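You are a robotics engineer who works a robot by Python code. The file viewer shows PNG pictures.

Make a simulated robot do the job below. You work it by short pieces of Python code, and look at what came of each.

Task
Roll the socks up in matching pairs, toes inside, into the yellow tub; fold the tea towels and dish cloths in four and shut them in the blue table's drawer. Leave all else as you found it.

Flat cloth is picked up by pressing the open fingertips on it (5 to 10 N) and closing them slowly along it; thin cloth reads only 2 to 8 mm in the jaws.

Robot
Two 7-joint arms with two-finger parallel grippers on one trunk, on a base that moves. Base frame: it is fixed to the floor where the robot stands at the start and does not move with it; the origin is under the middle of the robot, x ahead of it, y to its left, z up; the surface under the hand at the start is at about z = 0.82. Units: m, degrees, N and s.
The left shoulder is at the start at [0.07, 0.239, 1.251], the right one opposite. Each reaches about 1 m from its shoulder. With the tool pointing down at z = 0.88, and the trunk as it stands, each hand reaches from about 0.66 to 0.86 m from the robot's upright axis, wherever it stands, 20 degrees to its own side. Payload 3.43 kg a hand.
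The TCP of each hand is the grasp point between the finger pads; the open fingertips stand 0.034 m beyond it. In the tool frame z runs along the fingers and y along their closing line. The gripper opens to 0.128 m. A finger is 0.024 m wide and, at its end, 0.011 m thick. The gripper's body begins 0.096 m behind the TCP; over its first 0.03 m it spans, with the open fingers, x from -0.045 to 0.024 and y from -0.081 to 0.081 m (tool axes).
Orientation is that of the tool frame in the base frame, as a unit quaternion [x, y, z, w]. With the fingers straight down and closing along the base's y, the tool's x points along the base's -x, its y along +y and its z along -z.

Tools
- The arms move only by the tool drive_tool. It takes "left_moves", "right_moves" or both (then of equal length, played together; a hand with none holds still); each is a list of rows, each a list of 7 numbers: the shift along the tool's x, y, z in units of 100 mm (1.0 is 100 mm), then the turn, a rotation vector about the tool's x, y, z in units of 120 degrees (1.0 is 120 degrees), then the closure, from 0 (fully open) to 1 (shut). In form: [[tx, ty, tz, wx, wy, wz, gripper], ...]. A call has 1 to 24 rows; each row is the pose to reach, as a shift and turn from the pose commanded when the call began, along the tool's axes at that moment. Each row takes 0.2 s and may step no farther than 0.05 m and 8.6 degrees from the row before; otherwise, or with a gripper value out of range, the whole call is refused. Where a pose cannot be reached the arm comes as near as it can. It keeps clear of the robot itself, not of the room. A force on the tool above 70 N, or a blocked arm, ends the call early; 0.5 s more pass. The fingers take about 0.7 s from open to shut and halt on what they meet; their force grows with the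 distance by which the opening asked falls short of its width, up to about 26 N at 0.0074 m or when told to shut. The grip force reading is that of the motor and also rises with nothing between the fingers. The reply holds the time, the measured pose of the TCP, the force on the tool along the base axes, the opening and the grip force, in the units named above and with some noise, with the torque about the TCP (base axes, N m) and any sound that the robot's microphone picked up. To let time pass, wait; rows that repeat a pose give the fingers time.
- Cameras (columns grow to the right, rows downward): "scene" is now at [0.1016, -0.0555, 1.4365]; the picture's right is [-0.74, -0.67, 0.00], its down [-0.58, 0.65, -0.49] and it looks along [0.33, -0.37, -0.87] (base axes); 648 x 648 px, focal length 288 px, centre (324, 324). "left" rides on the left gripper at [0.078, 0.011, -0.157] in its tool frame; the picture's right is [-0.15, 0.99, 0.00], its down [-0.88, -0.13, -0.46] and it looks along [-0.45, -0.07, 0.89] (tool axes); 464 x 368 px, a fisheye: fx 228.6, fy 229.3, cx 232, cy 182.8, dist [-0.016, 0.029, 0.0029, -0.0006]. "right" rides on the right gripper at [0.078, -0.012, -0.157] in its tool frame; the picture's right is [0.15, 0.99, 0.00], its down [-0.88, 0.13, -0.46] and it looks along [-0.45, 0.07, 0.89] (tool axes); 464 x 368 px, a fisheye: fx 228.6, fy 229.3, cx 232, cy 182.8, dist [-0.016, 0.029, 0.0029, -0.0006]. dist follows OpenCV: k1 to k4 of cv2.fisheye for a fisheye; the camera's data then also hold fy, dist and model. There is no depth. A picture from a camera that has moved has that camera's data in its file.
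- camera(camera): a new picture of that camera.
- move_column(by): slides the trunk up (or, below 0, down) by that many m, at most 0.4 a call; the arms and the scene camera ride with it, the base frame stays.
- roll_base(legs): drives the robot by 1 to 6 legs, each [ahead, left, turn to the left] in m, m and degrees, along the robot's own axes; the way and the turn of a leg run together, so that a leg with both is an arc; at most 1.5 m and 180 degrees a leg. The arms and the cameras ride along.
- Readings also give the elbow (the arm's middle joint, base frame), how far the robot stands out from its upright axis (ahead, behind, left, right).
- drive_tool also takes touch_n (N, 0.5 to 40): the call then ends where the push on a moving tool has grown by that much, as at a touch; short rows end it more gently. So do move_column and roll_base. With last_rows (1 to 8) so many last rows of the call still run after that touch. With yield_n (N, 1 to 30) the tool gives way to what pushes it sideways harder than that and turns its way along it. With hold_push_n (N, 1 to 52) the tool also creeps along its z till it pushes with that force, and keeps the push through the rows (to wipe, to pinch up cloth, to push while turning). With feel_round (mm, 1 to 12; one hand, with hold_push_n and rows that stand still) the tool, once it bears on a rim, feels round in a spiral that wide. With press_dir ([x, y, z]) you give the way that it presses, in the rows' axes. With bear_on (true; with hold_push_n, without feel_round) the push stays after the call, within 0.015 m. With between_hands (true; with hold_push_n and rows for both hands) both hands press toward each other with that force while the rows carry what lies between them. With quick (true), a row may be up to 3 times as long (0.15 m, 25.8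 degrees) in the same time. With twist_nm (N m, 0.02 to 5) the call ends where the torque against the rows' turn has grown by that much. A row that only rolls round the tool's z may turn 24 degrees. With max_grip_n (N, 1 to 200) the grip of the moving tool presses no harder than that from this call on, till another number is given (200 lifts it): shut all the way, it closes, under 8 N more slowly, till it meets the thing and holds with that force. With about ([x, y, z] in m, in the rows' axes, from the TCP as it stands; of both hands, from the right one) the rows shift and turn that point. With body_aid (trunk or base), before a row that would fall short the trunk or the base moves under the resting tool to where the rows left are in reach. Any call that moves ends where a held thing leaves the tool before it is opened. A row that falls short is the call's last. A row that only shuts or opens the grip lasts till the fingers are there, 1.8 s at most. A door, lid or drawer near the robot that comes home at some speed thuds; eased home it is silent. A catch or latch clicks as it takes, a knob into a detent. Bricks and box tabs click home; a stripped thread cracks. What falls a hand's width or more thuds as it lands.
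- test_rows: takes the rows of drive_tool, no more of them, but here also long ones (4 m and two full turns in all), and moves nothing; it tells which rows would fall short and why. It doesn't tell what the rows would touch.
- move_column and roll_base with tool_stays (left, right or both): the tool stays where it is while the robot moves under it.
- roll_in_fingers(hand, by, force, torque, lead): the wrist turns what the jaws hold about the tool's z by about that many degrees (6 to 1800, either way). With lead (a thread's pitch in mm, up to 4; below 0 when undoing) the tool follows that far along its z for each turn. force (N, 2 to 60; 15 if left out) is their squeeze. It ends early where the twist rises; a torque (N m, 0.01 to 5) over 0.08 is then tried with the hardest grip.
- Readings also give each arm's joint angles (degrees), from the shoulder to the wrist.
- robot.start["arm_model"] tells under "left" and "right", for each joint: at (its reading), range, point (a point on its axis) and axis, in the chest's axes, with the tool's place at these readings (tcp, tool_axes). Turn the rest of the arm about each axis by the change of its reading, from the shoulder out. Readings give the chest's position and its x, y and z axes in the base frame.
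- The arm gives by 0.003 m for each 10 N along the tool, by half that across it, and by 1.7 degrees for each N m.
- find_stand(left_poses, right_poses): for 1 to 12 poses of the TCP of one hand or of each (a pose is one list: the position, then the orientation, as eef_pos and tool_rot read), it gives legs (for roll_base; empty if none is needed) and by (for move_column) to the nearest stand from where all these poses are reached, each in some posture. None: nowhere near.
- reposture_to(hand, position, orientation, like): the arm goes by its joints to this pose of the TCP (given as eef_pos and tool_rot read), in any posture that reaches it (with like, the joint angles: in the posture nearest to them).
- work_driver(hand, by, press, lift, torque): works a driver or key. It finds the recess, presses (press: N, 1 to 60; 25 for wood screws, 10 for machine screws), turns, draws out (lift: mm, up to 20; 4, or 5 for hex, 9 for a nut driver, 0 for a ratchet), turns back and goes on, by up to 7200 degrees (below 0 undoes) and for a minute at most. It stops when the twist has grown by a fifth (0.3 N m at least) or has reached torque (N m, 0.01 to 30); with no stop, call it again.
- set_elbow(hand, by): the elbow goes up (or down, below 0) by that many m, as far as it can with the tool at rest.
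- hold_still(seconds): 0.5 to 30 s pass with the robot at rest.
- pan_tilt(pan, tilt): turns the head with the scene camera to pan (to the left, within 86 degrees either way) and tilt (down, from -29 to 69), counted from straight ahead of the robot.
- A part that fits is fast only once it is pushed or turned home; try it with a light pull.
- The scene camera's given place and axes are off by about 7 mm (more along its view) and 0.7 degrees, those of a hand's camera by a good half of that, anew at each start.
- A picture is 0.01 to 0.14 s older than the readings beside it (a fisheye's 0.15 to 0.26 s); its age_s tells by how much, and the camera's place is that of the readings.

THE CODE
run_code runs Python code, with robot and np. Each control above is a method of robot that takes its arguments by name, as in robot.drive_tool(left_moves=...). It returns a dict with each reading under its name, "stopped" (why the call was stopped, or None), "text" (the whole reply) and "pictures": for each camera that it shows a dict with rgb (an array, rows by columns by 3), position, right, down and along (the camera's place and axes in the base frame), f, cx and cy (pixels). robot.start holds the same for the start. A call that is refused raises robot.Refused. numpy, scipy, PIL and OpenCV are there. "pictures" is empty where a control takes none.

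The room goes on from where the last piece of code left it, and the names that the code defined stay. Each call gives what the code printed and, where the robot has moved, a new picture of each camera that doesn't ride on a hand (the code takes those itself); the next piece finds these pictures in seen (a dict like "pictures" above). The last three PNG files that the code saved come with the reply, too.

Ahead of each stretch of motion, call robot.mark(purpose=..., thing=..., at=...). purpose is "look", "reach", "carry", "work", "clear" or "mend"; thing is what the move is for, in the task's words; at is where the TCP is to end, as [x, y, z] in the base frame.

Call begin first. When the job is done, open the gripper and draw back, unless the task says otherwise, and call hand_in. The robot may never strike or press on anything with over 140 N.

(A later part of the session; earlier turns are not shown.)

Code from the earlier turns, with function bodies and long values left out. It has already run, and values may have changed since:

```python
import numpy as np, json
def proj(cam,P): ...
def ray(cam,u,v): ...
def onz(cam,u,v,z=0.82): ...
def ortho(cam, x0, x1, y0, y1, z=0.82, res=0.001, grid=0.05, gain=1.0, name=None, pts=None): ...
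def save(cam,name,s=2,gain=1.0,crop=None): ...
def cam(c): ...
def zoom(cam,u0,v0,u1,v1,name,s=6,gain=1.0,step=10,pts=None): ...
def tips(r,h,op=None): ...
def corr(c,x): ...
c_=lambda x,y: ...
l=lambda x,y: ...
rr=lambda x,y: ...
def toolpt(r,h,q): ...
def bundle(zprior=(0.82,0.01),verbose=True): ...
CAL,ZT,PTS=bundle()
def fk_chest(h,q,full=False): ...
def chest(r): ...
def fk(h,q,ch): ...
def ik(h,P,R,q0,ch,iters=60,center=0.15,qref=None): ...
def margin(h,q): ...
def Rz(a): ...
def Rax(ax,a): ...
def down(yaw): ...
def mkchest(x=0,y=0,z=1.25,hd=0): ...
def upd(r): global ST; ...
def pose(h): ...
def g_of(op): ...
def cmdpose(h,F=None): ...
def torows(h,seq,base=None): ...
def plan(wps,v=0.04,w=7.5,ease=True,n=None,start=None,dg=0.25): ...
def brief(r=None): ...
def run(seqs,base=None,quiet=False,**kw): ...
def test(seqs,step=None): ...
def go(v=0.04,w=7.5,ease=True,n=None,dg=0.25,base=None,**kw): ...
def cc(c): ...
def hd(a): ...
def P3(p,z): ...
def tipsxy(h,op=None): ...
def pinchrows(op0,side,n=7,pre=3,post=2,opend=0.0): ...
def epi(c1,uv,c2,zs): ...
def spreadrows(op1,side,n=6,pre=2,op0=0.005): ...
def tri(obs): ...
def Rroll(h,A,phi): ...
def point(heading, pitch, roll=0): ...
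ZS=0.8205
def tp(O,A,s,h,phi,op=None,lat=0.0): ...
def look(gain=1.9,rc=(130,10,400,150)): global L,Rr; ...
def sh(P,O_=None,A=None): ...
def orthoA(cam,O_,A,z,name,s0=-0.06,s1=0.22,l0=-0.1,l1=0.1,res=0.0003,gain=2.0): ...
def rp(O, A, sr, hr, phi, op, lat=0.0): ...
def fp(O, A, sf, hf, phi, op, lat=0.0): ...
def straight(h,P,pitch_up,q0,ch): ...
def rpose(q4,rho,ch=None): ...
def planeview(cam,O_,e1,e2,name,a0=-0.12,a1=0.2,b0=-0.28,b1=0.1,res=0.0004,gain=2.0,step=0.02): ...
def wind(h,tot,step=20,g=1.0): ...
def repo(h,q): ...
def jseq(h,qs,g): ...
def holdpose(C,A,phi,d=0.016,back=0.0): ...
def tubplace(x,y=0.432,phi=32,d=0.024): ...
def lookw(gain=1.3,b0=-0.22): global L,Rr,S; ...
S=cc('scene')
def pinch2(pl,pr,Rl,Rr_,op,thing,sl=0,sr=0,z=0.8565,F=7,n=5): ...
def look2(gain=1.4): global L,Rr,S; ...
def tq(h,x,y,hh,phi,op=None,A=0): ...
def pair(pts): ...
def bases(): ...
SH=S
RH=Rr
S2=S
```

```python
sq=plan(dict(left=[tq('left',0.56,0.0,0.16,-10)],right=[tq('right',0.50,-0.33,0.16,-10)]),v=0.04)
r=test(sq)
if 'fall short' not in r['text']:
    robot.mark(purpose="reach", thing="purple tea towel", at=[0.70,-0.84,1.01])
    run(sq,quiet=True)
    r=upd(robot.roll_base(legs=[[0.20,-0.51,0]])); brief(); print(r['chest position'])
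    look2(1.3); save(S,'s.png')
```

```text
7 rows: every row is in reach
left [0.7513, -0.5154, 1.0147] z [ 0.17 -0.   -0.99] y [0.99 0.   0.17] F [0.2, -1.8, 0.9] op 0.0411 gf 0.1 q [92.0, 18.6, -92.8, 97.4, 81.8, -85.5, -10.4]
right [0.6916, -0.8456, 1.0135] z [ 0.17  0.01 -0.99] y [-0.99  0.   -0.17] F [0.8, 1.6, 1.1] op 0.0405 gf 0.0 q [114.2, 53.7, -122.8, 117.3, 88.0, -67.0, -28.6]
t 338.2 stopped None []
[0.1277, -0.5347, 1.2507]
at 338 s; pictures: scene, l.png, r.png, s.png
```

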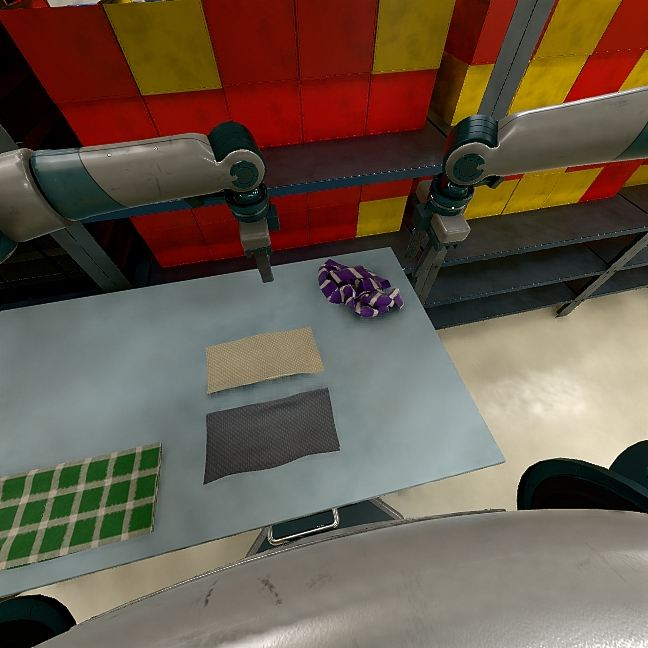

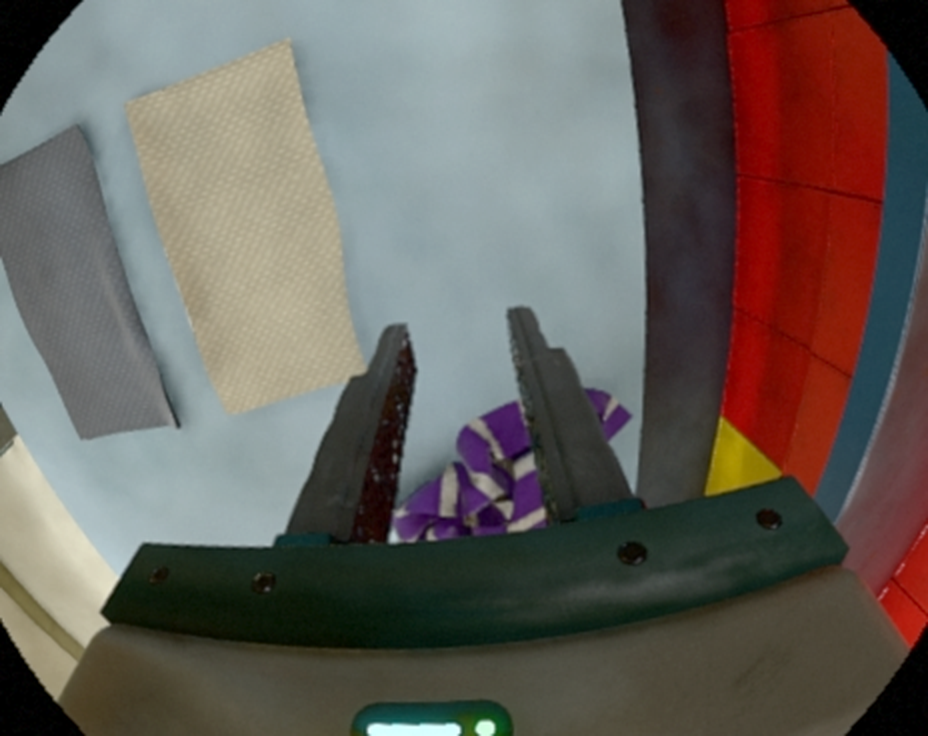

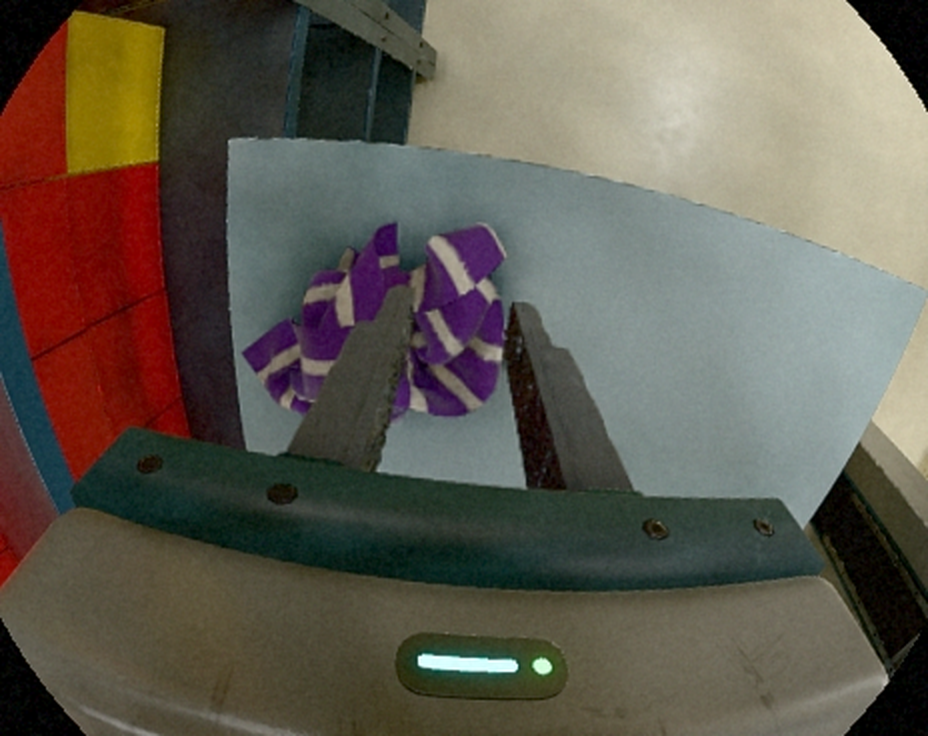

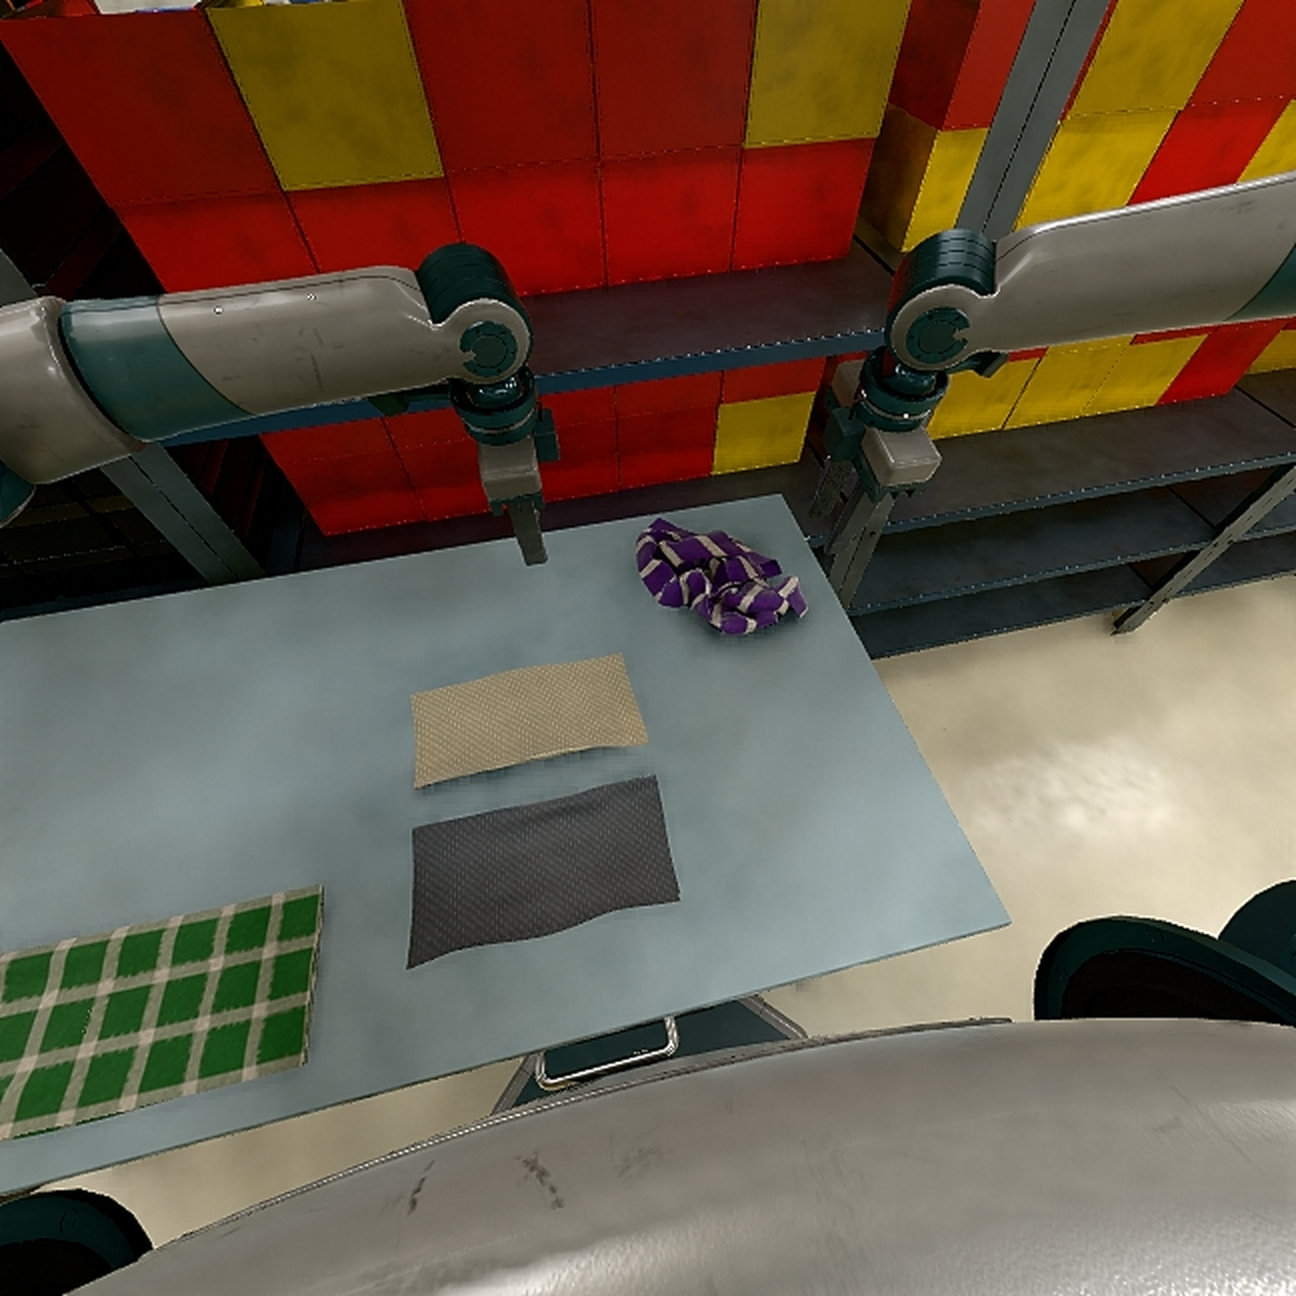

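```python
def avg(c,n=4):
    cs=[cc(c) for _ in range(n)]; o=dict(cs[-1]); o['rgb']=np.mean([x['rgb'].astype(float) for x in cs],0).round().astype(np.uint8); return o
Rr=avg('right'); S=avg('scene'); L=avg('left')
zoom(Rr,115,100,265,220,'z.png',s=8,gain=1.6,step=10)
zoom(S,310,250,412,325,'z1.png',s=11,gain=1.6,step=10)
zoom(L,190,185,325,280,'z2.png',s=8,gain=1.3,step=10)
```

```text
at 338 s; pictures: z.png, z1.png, z2.png
```

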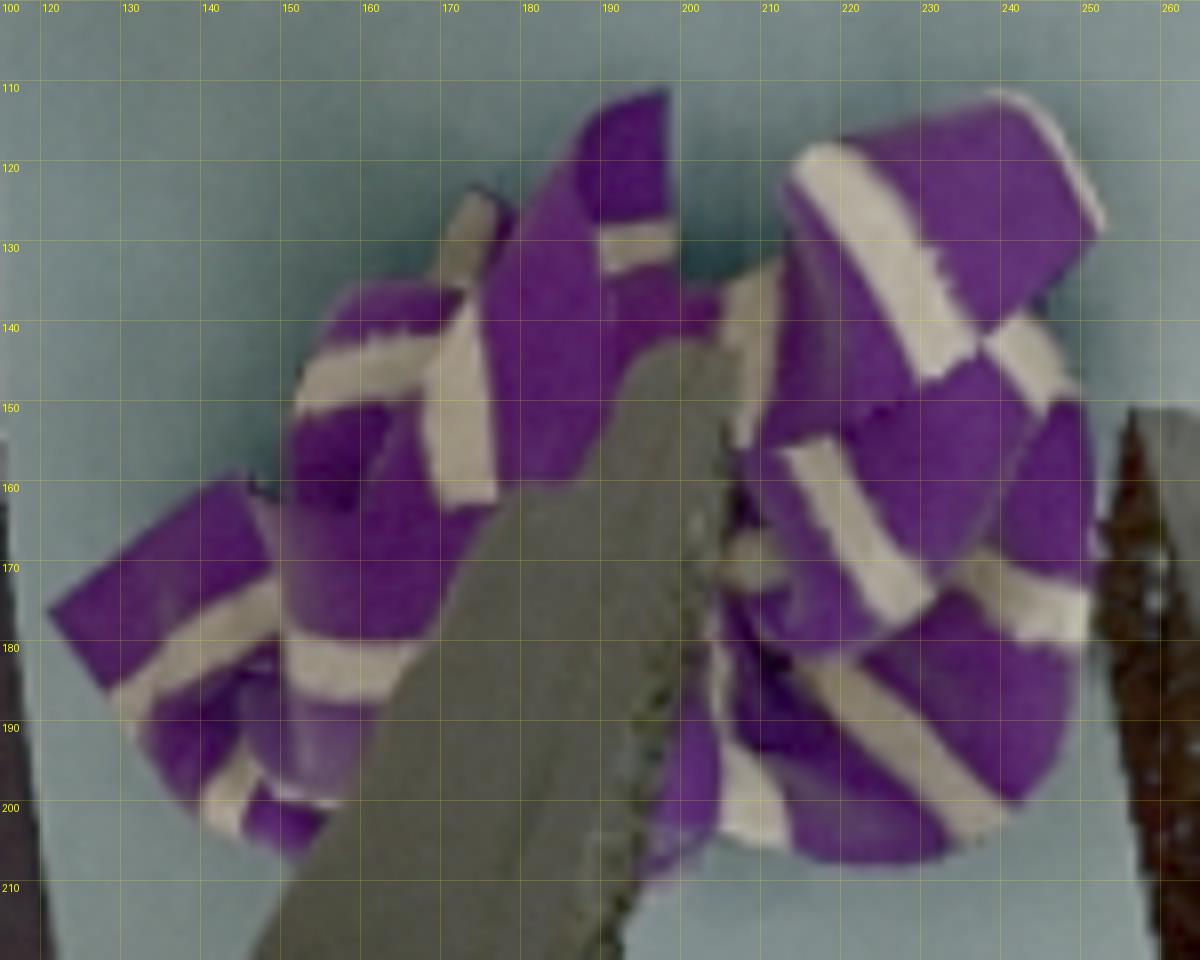

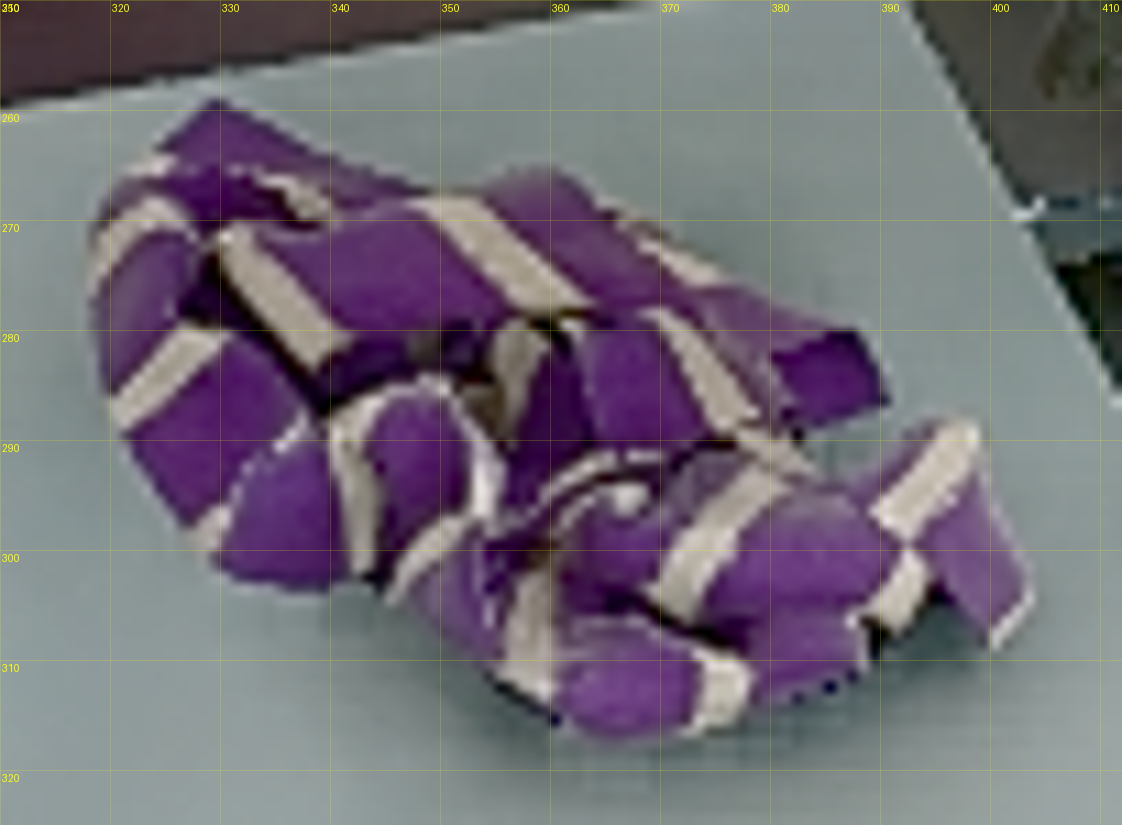

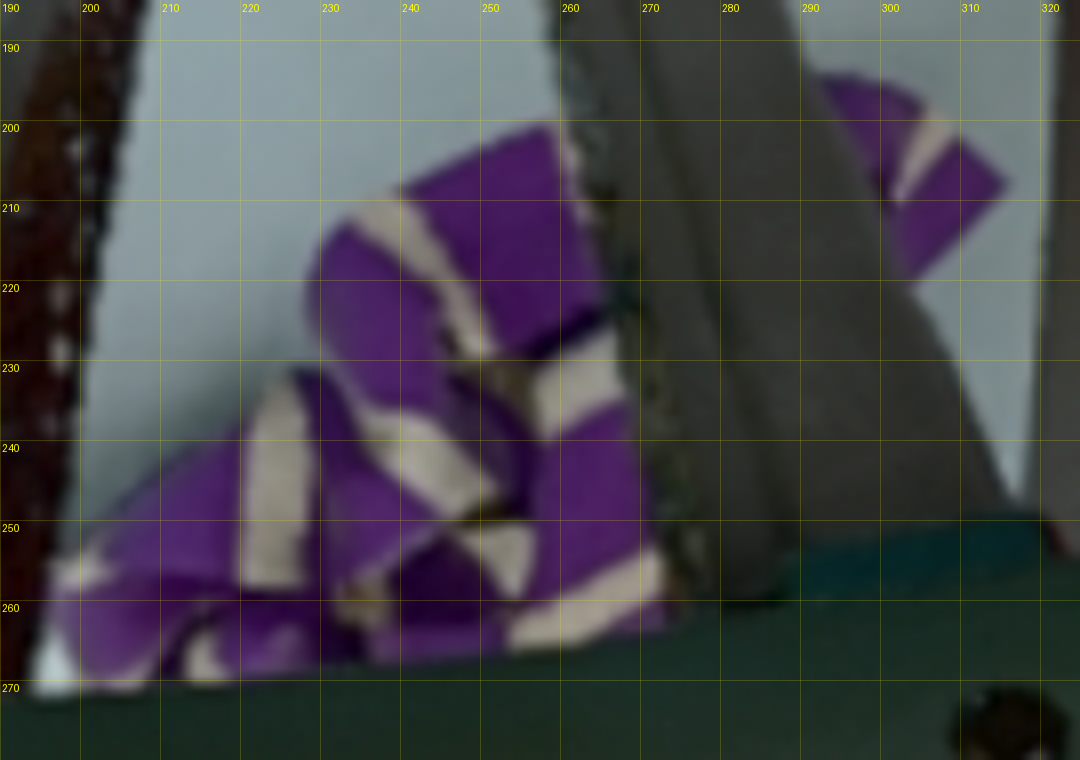

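```python
for nm,obs in [('P1',[(Rr,(121,176.5)),(S,(329.5,259)),(L,(316,208))]),
 ('P2',[(Rr,(198.5,111)),(S,(390.8,286.5))]),('P2b',[(Rr,(189,115)),(S,(387.5,280))]),
 ('P3',[(Rr,(253,128.5)),(S,(400.5,309))]),('P3b',[(Rr,(240,111.5)),(S,(404,303.5))]),
 ('ridge far',[(Rr,(217,119)),(S,(397.5,289))]),('ridge near',[(Rr,(234,145)),(S,(390.5,298))]),
 ('P1 stripe',[(Rr,(130,188.5)),(L,(307.5,200.5))]),('P1 hem end',[(Rr,(144,159)),(RH,(116.5,64))])]:
    p,e=tri(obs); print(nm,np.round(p,4),np.round(e,1).tolist())
ortho(Rr,0.64,0.96,-0.92,-0.6,z=0.835,res=0.0004,grid=0.02,name='o.png',gain=1.6)
# shelf front edge
print('shelf edge',tri([(S,(300,183.5)),(SH,(330,152))]))
```

```text
P1 [ 0.9291 -0.7029  0.826 ] [[-0.6, 0.3], [0.1, 0.7], [0.3, 0.3]]
P2 [ 0.7764 -0.8511  0.8273] [[-1.0, 0.6], [0.4, 0.4]]
P2b [ 0.7884 -0.8443  0.8414] [[-2.2, 1.3], [1.0, 0.9]]
P3 [ 0.6871 -0.8425  0.8379] [[0.2, -0.2], [-0.1, -0.1]]
P3b [ 0.7103 -0.8629  0.8286] [[0.7, -0.4], [-0.4, -0.3]]
ridge far [ 0.7388 -0.8504  0.8583] [[-0.6, 0.4], [0.3, 0.2]]
ridge near [ 0.7092 -0.8189  0.8628] [[-0.7, 0.4], [0.3, 0.3]]
P1 stripe [ 0.9088 -0.6798  0.8241] [[-0.2, -0.0], [-0.2, -0.0]]
P1 hem end [ 0.8774 -0.747   0.8182] [[-0.8, 0.5], [0.5, -0.3]]
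shelf edge (array([ 0.71375887, -0.61481553,  1.18509928]), [array([7.6, 8.6]), array([-5.9, -7.5])])
at 338 s; pictures: o.png
```

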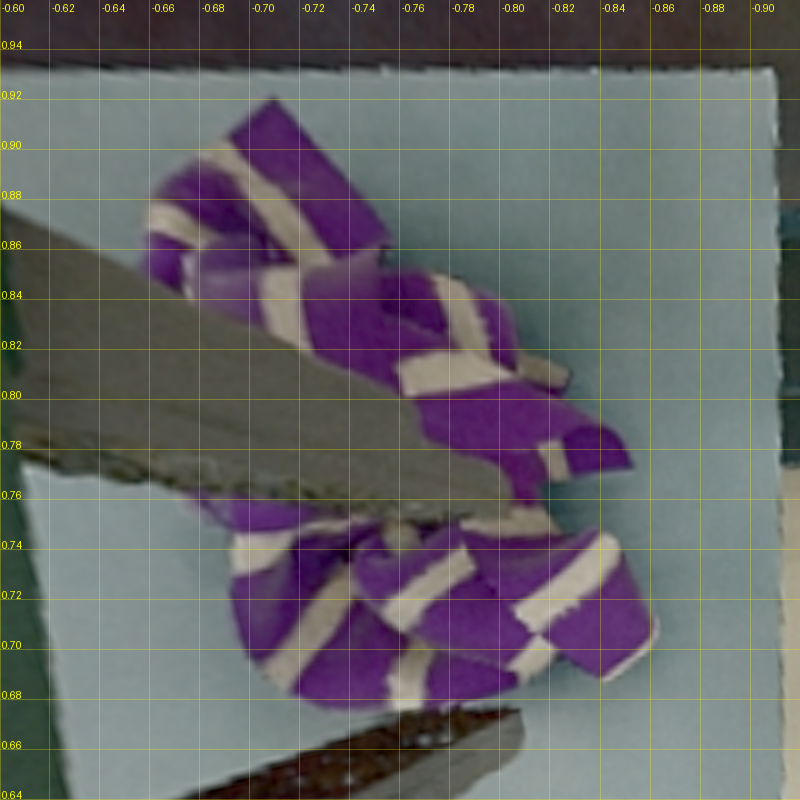

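```python
def linexz(obs):
    A_=[];b_=[]
    for cam,uv in obs:
        d=ray(cam,*uv); d=np.asarray(d[1] if isinstance(d,tuple) else d); o=np.asarray(cam['position'])
        n=np.array([-d[2],d[0]]); n/=np.linalg.norm(n); A_.append(n); b_.append(n@o[[0,2]])
    return np.linalg.lstsq(np.array(A_),np.array(b_),rcond=None)[0]
print('shelf top edge',linexz([(S,(330,177.5)),(L,(444.5,110))]),'bottom edge',linexz([(S,(330,186.5)),(L,(440,110))]))
p3=np.array([0.697,-0.839])
sq=plan(dict(right=[tq('right',p3[0]-0.002,p3[1],0.10,-3,0.036,A=-28),tq('right',p3[0],p3[1],0.058,0,0.036,A=-41)]),v=0.03)
r=test(sq)
if 'fall short' not in r['text'] and len(sq['right'])<12:
    robot.mark(purpose="reach", thing="purple tea towel", at=list(P3(p3,0.8565)))
    run(sq); R2=avg('right',3); zoom(R2,140,70,330,230,'z.png',s=6,gain=1.6,step=10); save(L,'l.png')
```

```text
shelf top edge [-1.06661576  2.18191344] bottom edge [-1.42213985  2.43375998]
7 rows: every row is in reach
left [0.7509, -0.5143, 1.015] z [ 0.17 -0.   -0.99] y [0.99 0.   0.17] F [0.3, -1.8, -0.1] op 0.0411 gf 0.0 q [92.0, 18.6, -92.8, 97.5, 81.8, -85.6, -10.4]
right [0.6971, -0.8385, 0.913] z [-0. -0. -1.] y [-0.76  0.65 -0.  ] F [-0.7, -0.2, 1.8] op 0.0375 gf 0.1 q [102.5, 47.4, -124.2, 106.7, 91.1, -63.9, 7.1]
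t 340.2 stopped None ["right joints allow a turn about the tool's z of: [160.0, -170.0]"]
at 340 s; pictures: scene, z.png, l.png
```

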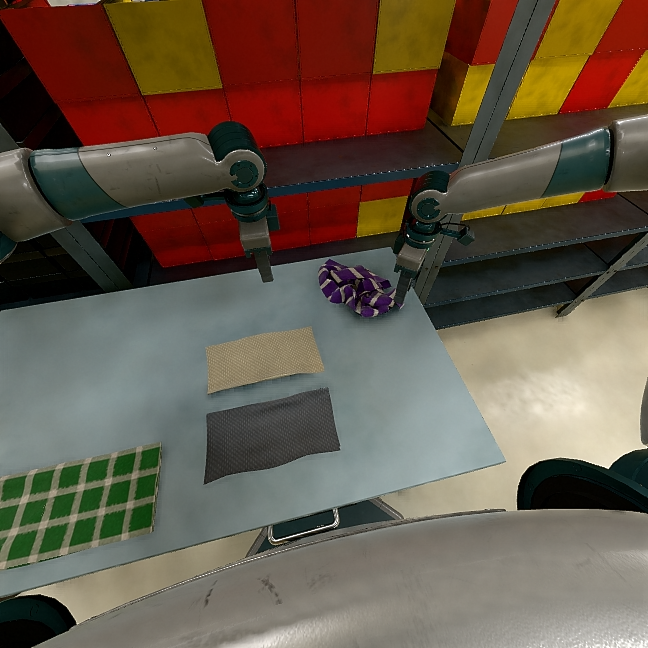

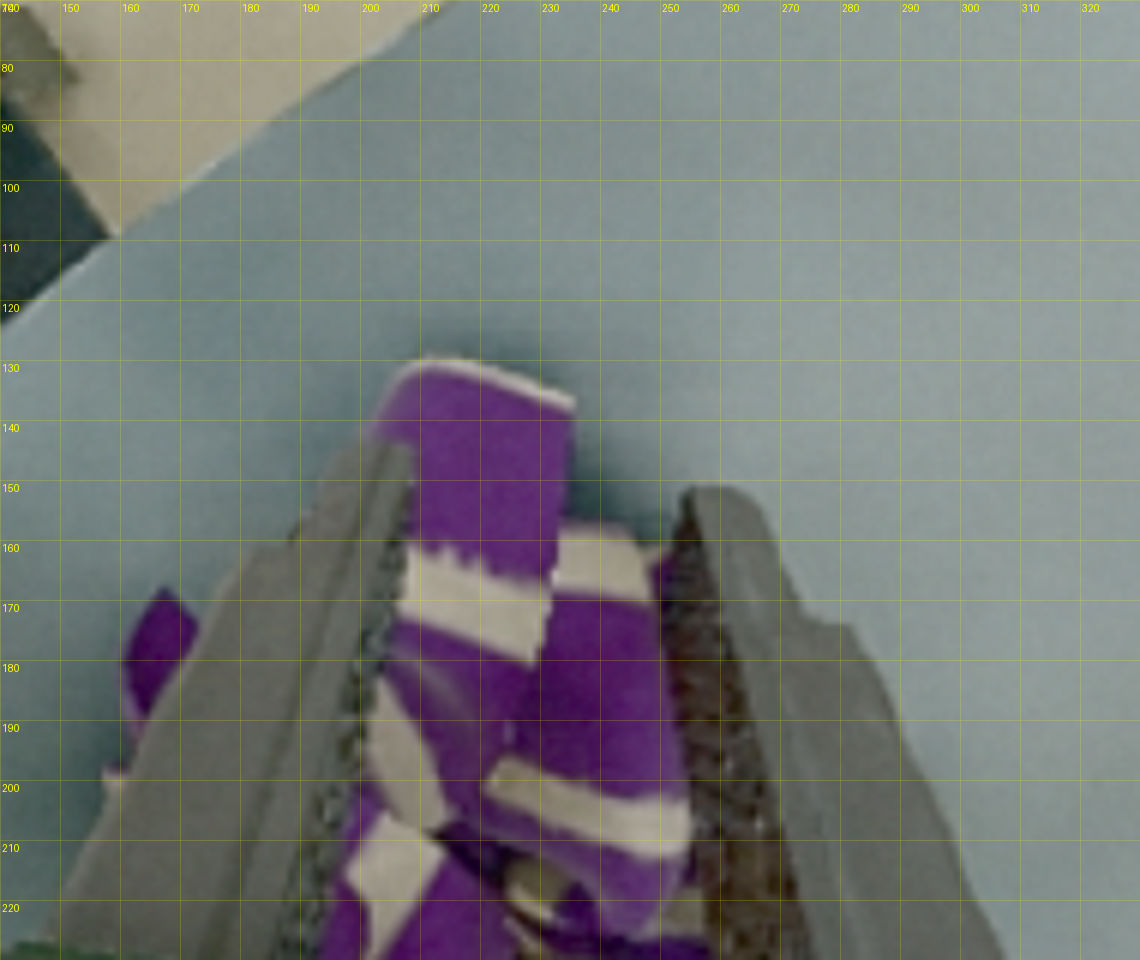

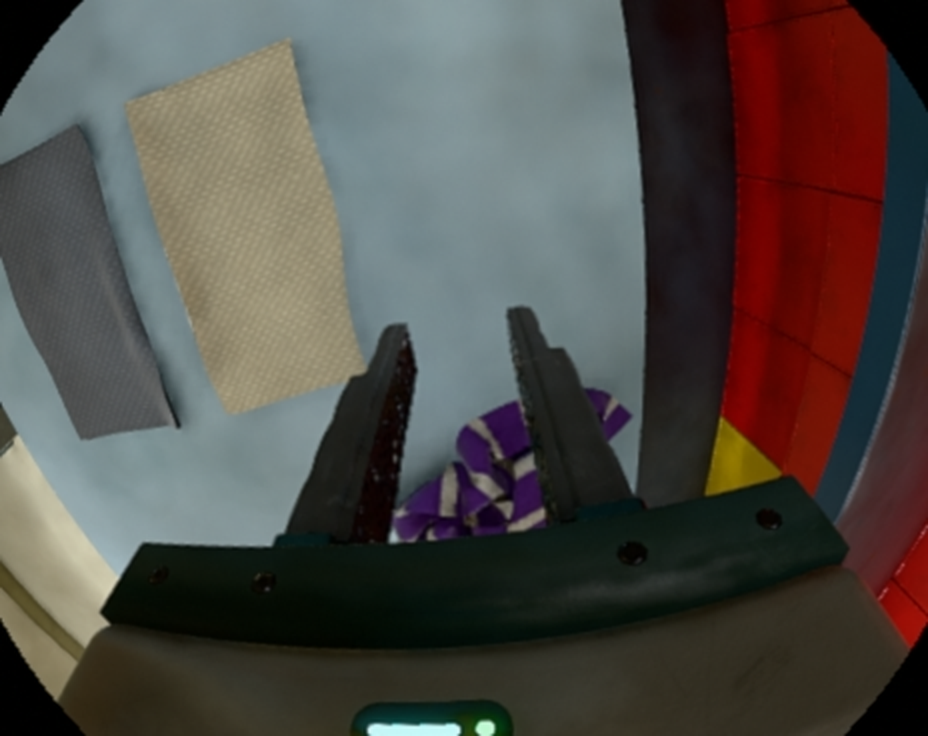

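```python
for nm,obs in [('P3',[(R2,(235.5,136.5)),(Rr,(253,128.5)),(S,(400.5,309))]),('nb stripe end',[(R2,(245,158)),(Rr,(243,139)),(S,(394.5,303))]),('nb2',[(R2,(249,169)),(Rr,(246,151)),(S,(388,306))]),('ridge near',[(R2,(230,174)),(Rr,(234,145)),(S,(390.5,298))])]:
    p,e=tri(obs); print(nm,np.round(p,4),np.round(e,1).tolist())
S3=cc('scene')
zoom(S3,280,150,460,290,'z.png',s=5,gain=1.6,step=10)
zoom(S2,230,100,410,240,'z1.png',s=5,gain=1.6,step=10)
ortho(R2,0.66,0.76,-0.89,-0.78,z=0.84,res=0.00015,grid=0.01,name='o.png',gain=1.6,pts=[p3])
```

```text
P3 [ 0.6876 -0.8428  0.8374] [[0.7, -0.1], [-0.1, -0.4], [-0.2, -0.1]]
nb stripe end [ 0.6943 -0.8261  0.8568] [[-5.3, 1.1], [2.1, 2.4], [0.5, 0.5]]
nb2 [ 0.6928 -0.8092  0.8507] [[0.4, 0.2], [-1.3, 0.5], [0.6, 0.5]]
ridge near [ 0.7095 -0.8192  0.8623] [[0.4, 0.4], [-0.8, 0.1], [0.4, 0.3]]
at 340 s; pictures: z.png, z1.png, o.png
```

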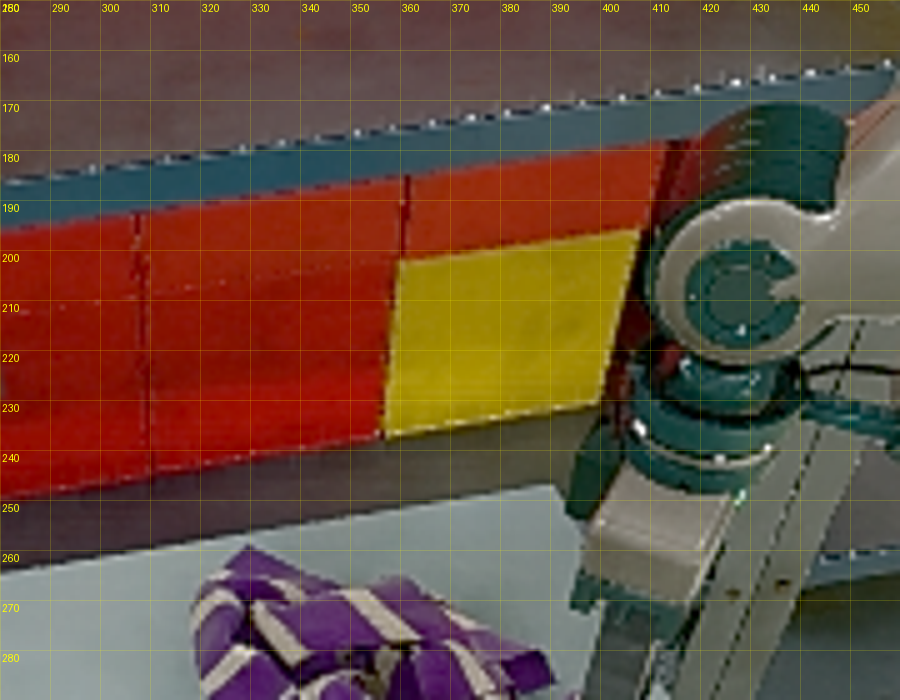

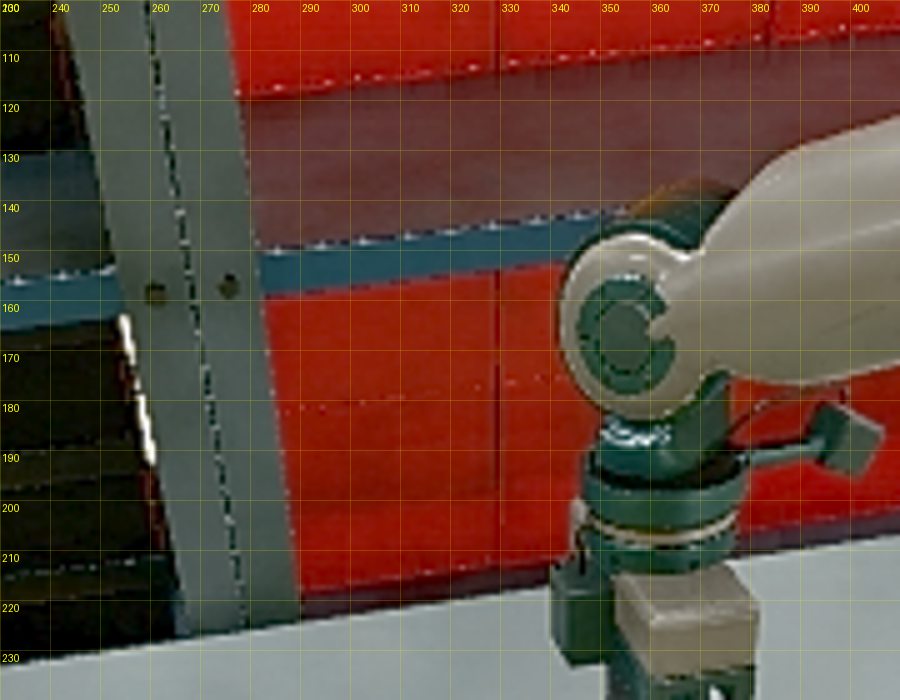

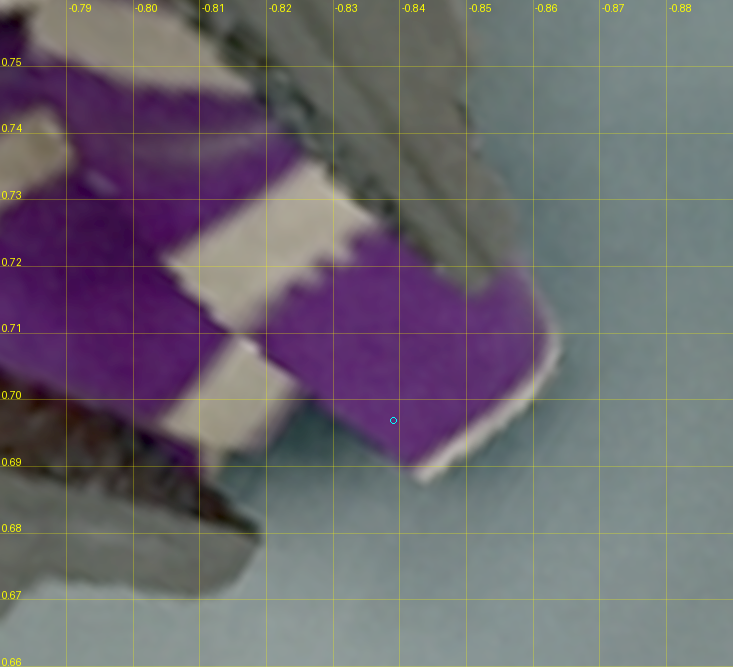

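```python
print('shelf top edge',linexz([(S3,(330,179.3)),(S2,(310,147.8))]),'bottom edge',linexz([(S3,(330,189.5)),(S2,(310,156))]))
p3=np.array([0.6992,-0.8425])
r=pinch2(None,p3,None,Rroll('right',-41,0),0.036,"purple tea towel",z=0.857,F=6)
R2=cc('right'); zoom(R2,140,70,330,230,'z.png',s=5,gain=1.6,step=10)
```

```text
shelf top edge [1.02380489 1.02940457] bottom edge [0.98329792 1.02404583]
left [0.7509, -0.5141, 1.015] z [ 0.17 -0.   -0.99] y [0.99 0.   0.17] F [0.7, -2.3, 0.3] op 0.0411 gf 0.1 q [92.0, 18.6, -92.8, 97.5, 81.8, -85.6, -10.4]
right [0.6994, -0.8417, 0.8565] z [ 0.    0.01 -1.  ] y [-0.75  0.66  0.  ] F [0.3, -0.3, 6.5] op 0.0027 gf 9.5 q [94.6, 47.1, -122.0, 103.2, 86.1, -61.0, 7.4]
t 344.9 stopped None ['left_mean force: [0.44, -2.21, 0.45]', 'right_mean force: [-0.03, 0.12, 5.58]', "right joints allow a turn about the tool's z of: [160.0, -170.0]"]
at 345 s; pictures: scene, z.png
```

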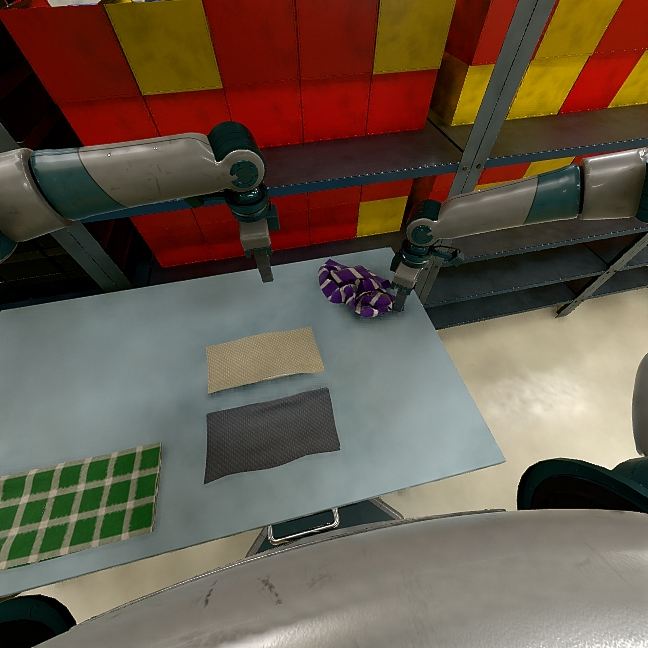

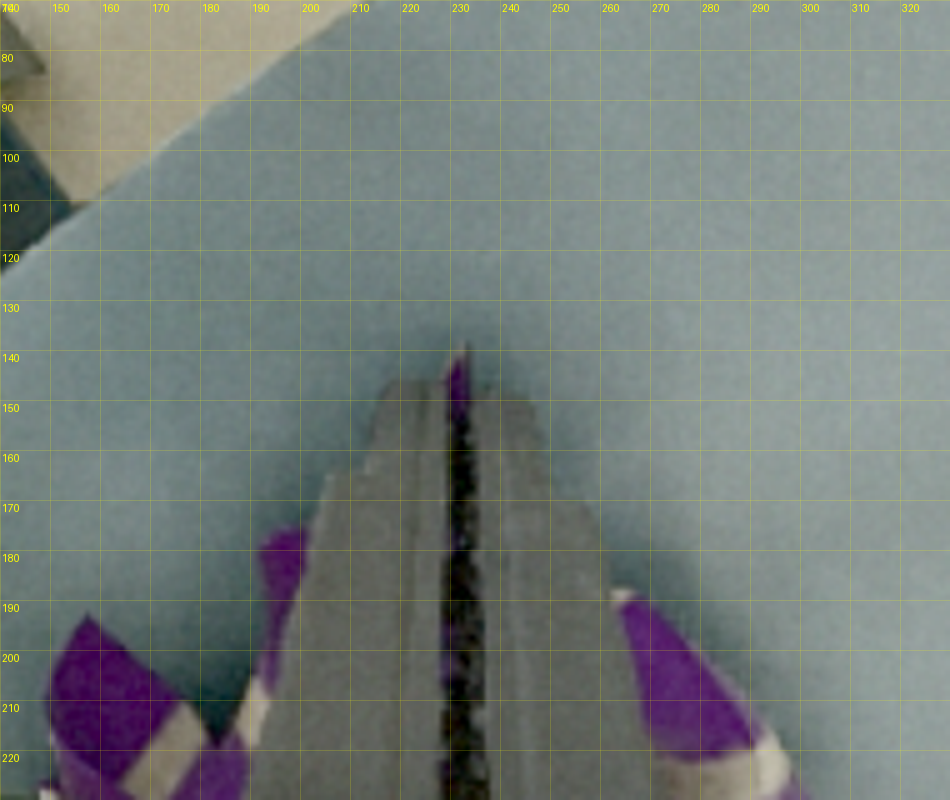

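```python
sq=plan(dict(right=[tq('right',0.698,-0.843,0.05,0,A=-41),tq('right',0.66,-0.875,0.21,-5,A=-35)]),v=0.03)
robot.mark(purpose="work", thing="purple tea towel", at=[float(a) for a in sq['right'][-1][0]])
run(sq,base={'right':cmdpose('right',[0,0,5])})
Rr=avg('right',2); S=avg('scene',3); L=avg('left',2)
zoom(S,300,230,450,340,'z1.png',s=8,gain=1.6,step=10); save(Rr,'r.png',gain=1.4); save(L,'l.png',gain=1.3)
```

```text
left [0.7511, -0.5143, 1.015] z [ 0.17 -0.   -0.99] y [0.99 0.   0.17] F [0.3, -1.5, 0.0] op 0.0411 gf 0.2 q [92.0, 18.6, -92.8, 97.4, 81.9, -85.5, -10.5]
right [0.6573, -0.8738, 1.064] z [ 0.07 -0.05 -1.  ] y [-0.82  0.57 -0.08] F [-1.2, -0.1, 0.7] op 0.0027 gf 9.2 q [116.6, 57.8, -116.3, 118.2, 95.4, -80.6, 2.0]
t 347.2 stopped None ["right joints allow a turn about the tool's z of: [170.0, -170.0]"]
at 349 s; pictures: scene, z1.png, r.png, l.png
```

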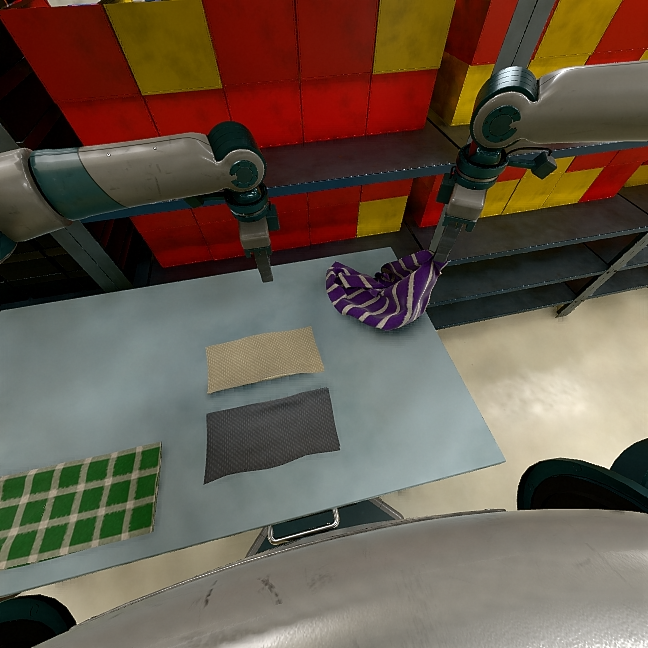

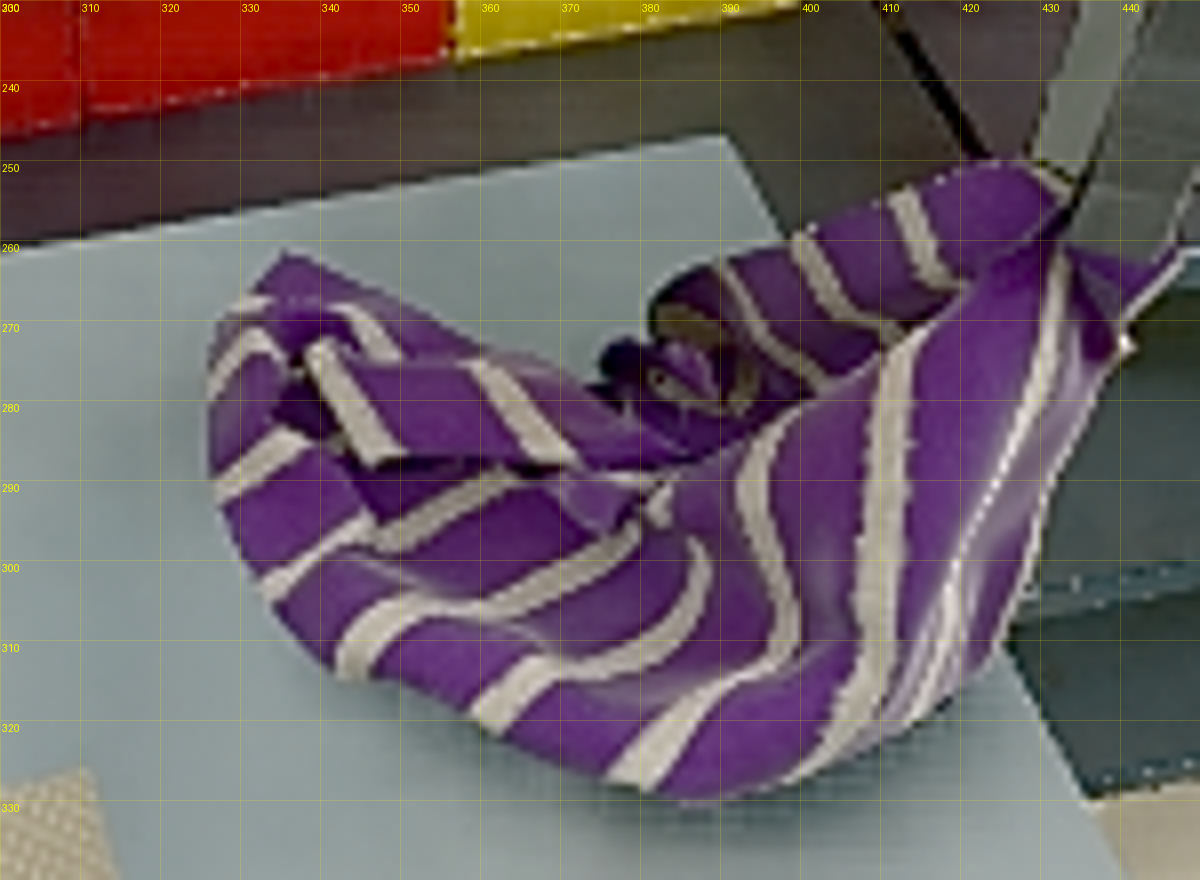

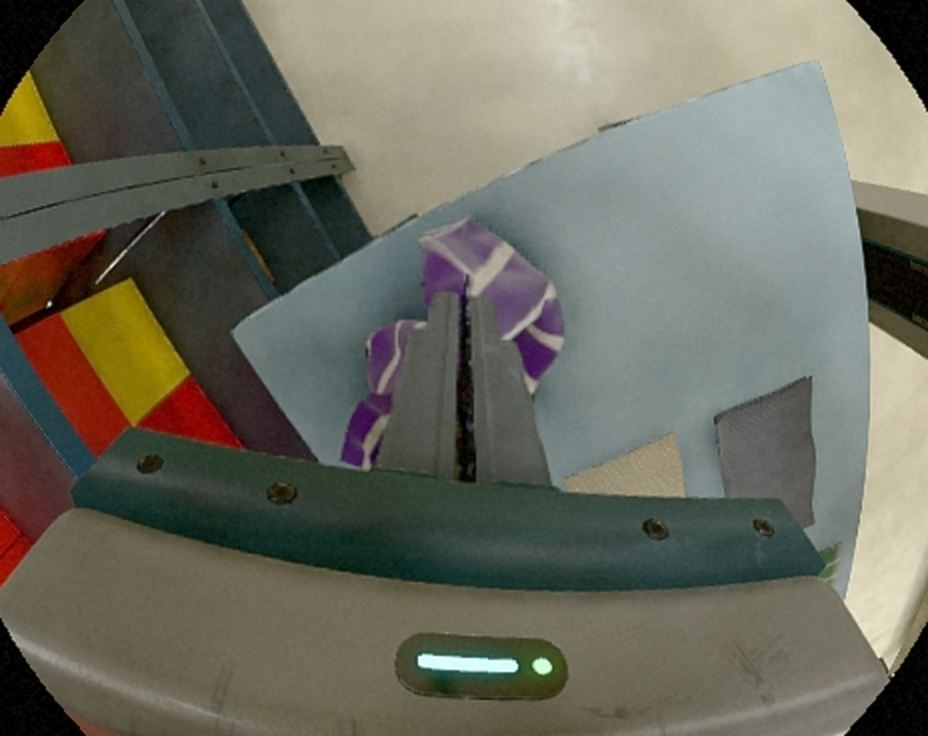

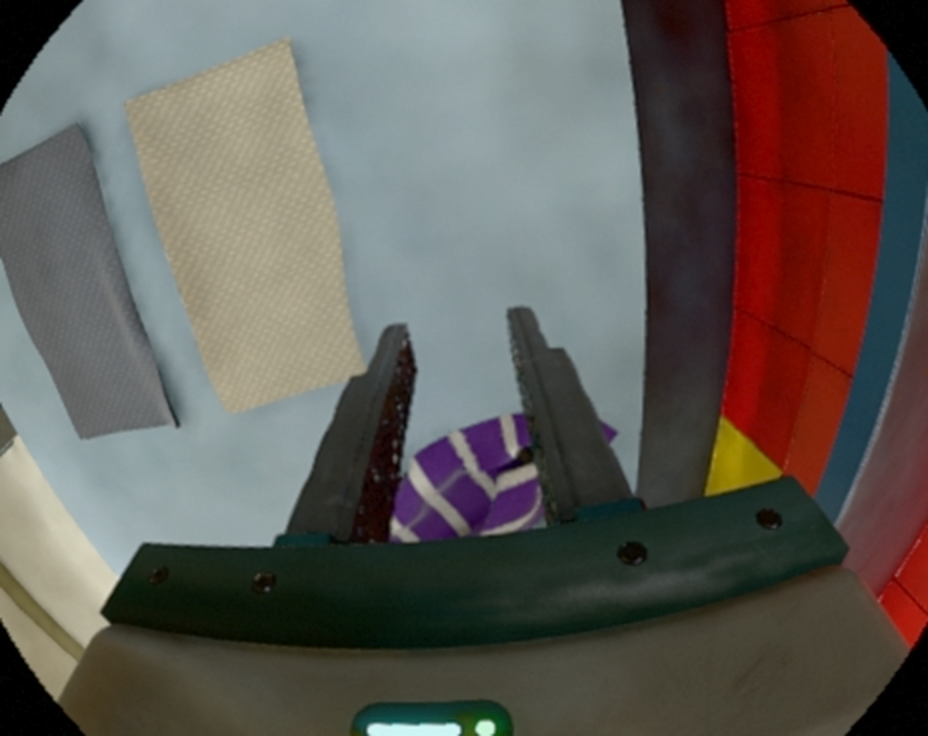

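```python
p1,e=tri([(S,(335.5,261.5)),(L,(308.5,216))]); print(p1,e, onz(S,335.5,261.5,ZT), onz(S,360,275,ZT), onz(S,329,268,ZT))
def tl(h,xy,hh,A,lean,op=None,phi=0):
    R=Rax(hd(A),lean)@Rroll(h,A,phi); return (np.array([xy[0],xy[1],ZS+hh])-0.034*R[:,2],R,op)
pp=p1[:2]+0.027*hd(222)[:2]+0.008*hd(132)[:2]
sq=plan(dict(left=[tl('left',[0.82,-0.63],0.13,25,-10,0.04),tl('left',pp+0.02*hd(132)[:2],0.075,42,-16,0.04)]),v=0.035)
r=test(sq); print(np.round(sq['left'][-1][1],2))
r2=test(plan(dict(left=[tl('left',pp,0.004,42,-16,0.04)])))
if 'fall short' not in r['text']+r2['text'] and len(sq['left'])<14:
    robot.mark(purpose="reach", thing="purple tea towel", at=list(P3(pp,0.8565)))
    run(sq); L=avg('left',2); save(L,'l.png',gain=1.3)
    ortho(L,0.80,0.96,-0.82,-0.62,z=0.8235,res=0.00025,grid=0.02,name='o.png',gain=1.4,pts=[pp])
```

```text
[ 0.91271643 -0.71679171  0.82746593] [array([-0.2,  0.5]), array([0.7, 0.6])] [ 0.91779357 -0.71876871  0.82473453] [ 0.84450504 -0.77678945  0.82473453] [ 0.89437801 -0.69259206  0.82473453]
8 rows: every row is in reach
[[-0.64  0.74  0.18]
 [ 0.71  0.67 -0.2 ]
 [-0.28  0.   -0.96]]
9 rows: every row is in reach
left [0.8677, -0.7073, 0.9287] z [ 0.19 -0.2  -0.96] y [0.74 0.67 0.  ] F [0.3, -1.4, 1.5] op 0.0411 gf 0.0 q [81.1, -9.5, -88.6, 46.3, 78.9, -70.0, 8.6]
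right [0.6574, -0.8734, 1.0643] z [ 0.07 -0.05 -1.  ] y [-0.82  0.57 -0.09] F [0.1, 0.6, 0.0] op 0.0027 gf 9.4 q [116.5, 57.6, -116.3, 118.3, 95.5, -80.6, 2.2]
t 350.9 stopped None ["left joints allow a turn about the tool's z of: [180.0, -170.0]"]
at 351 s; pictures: scene, l.png, o.png
```

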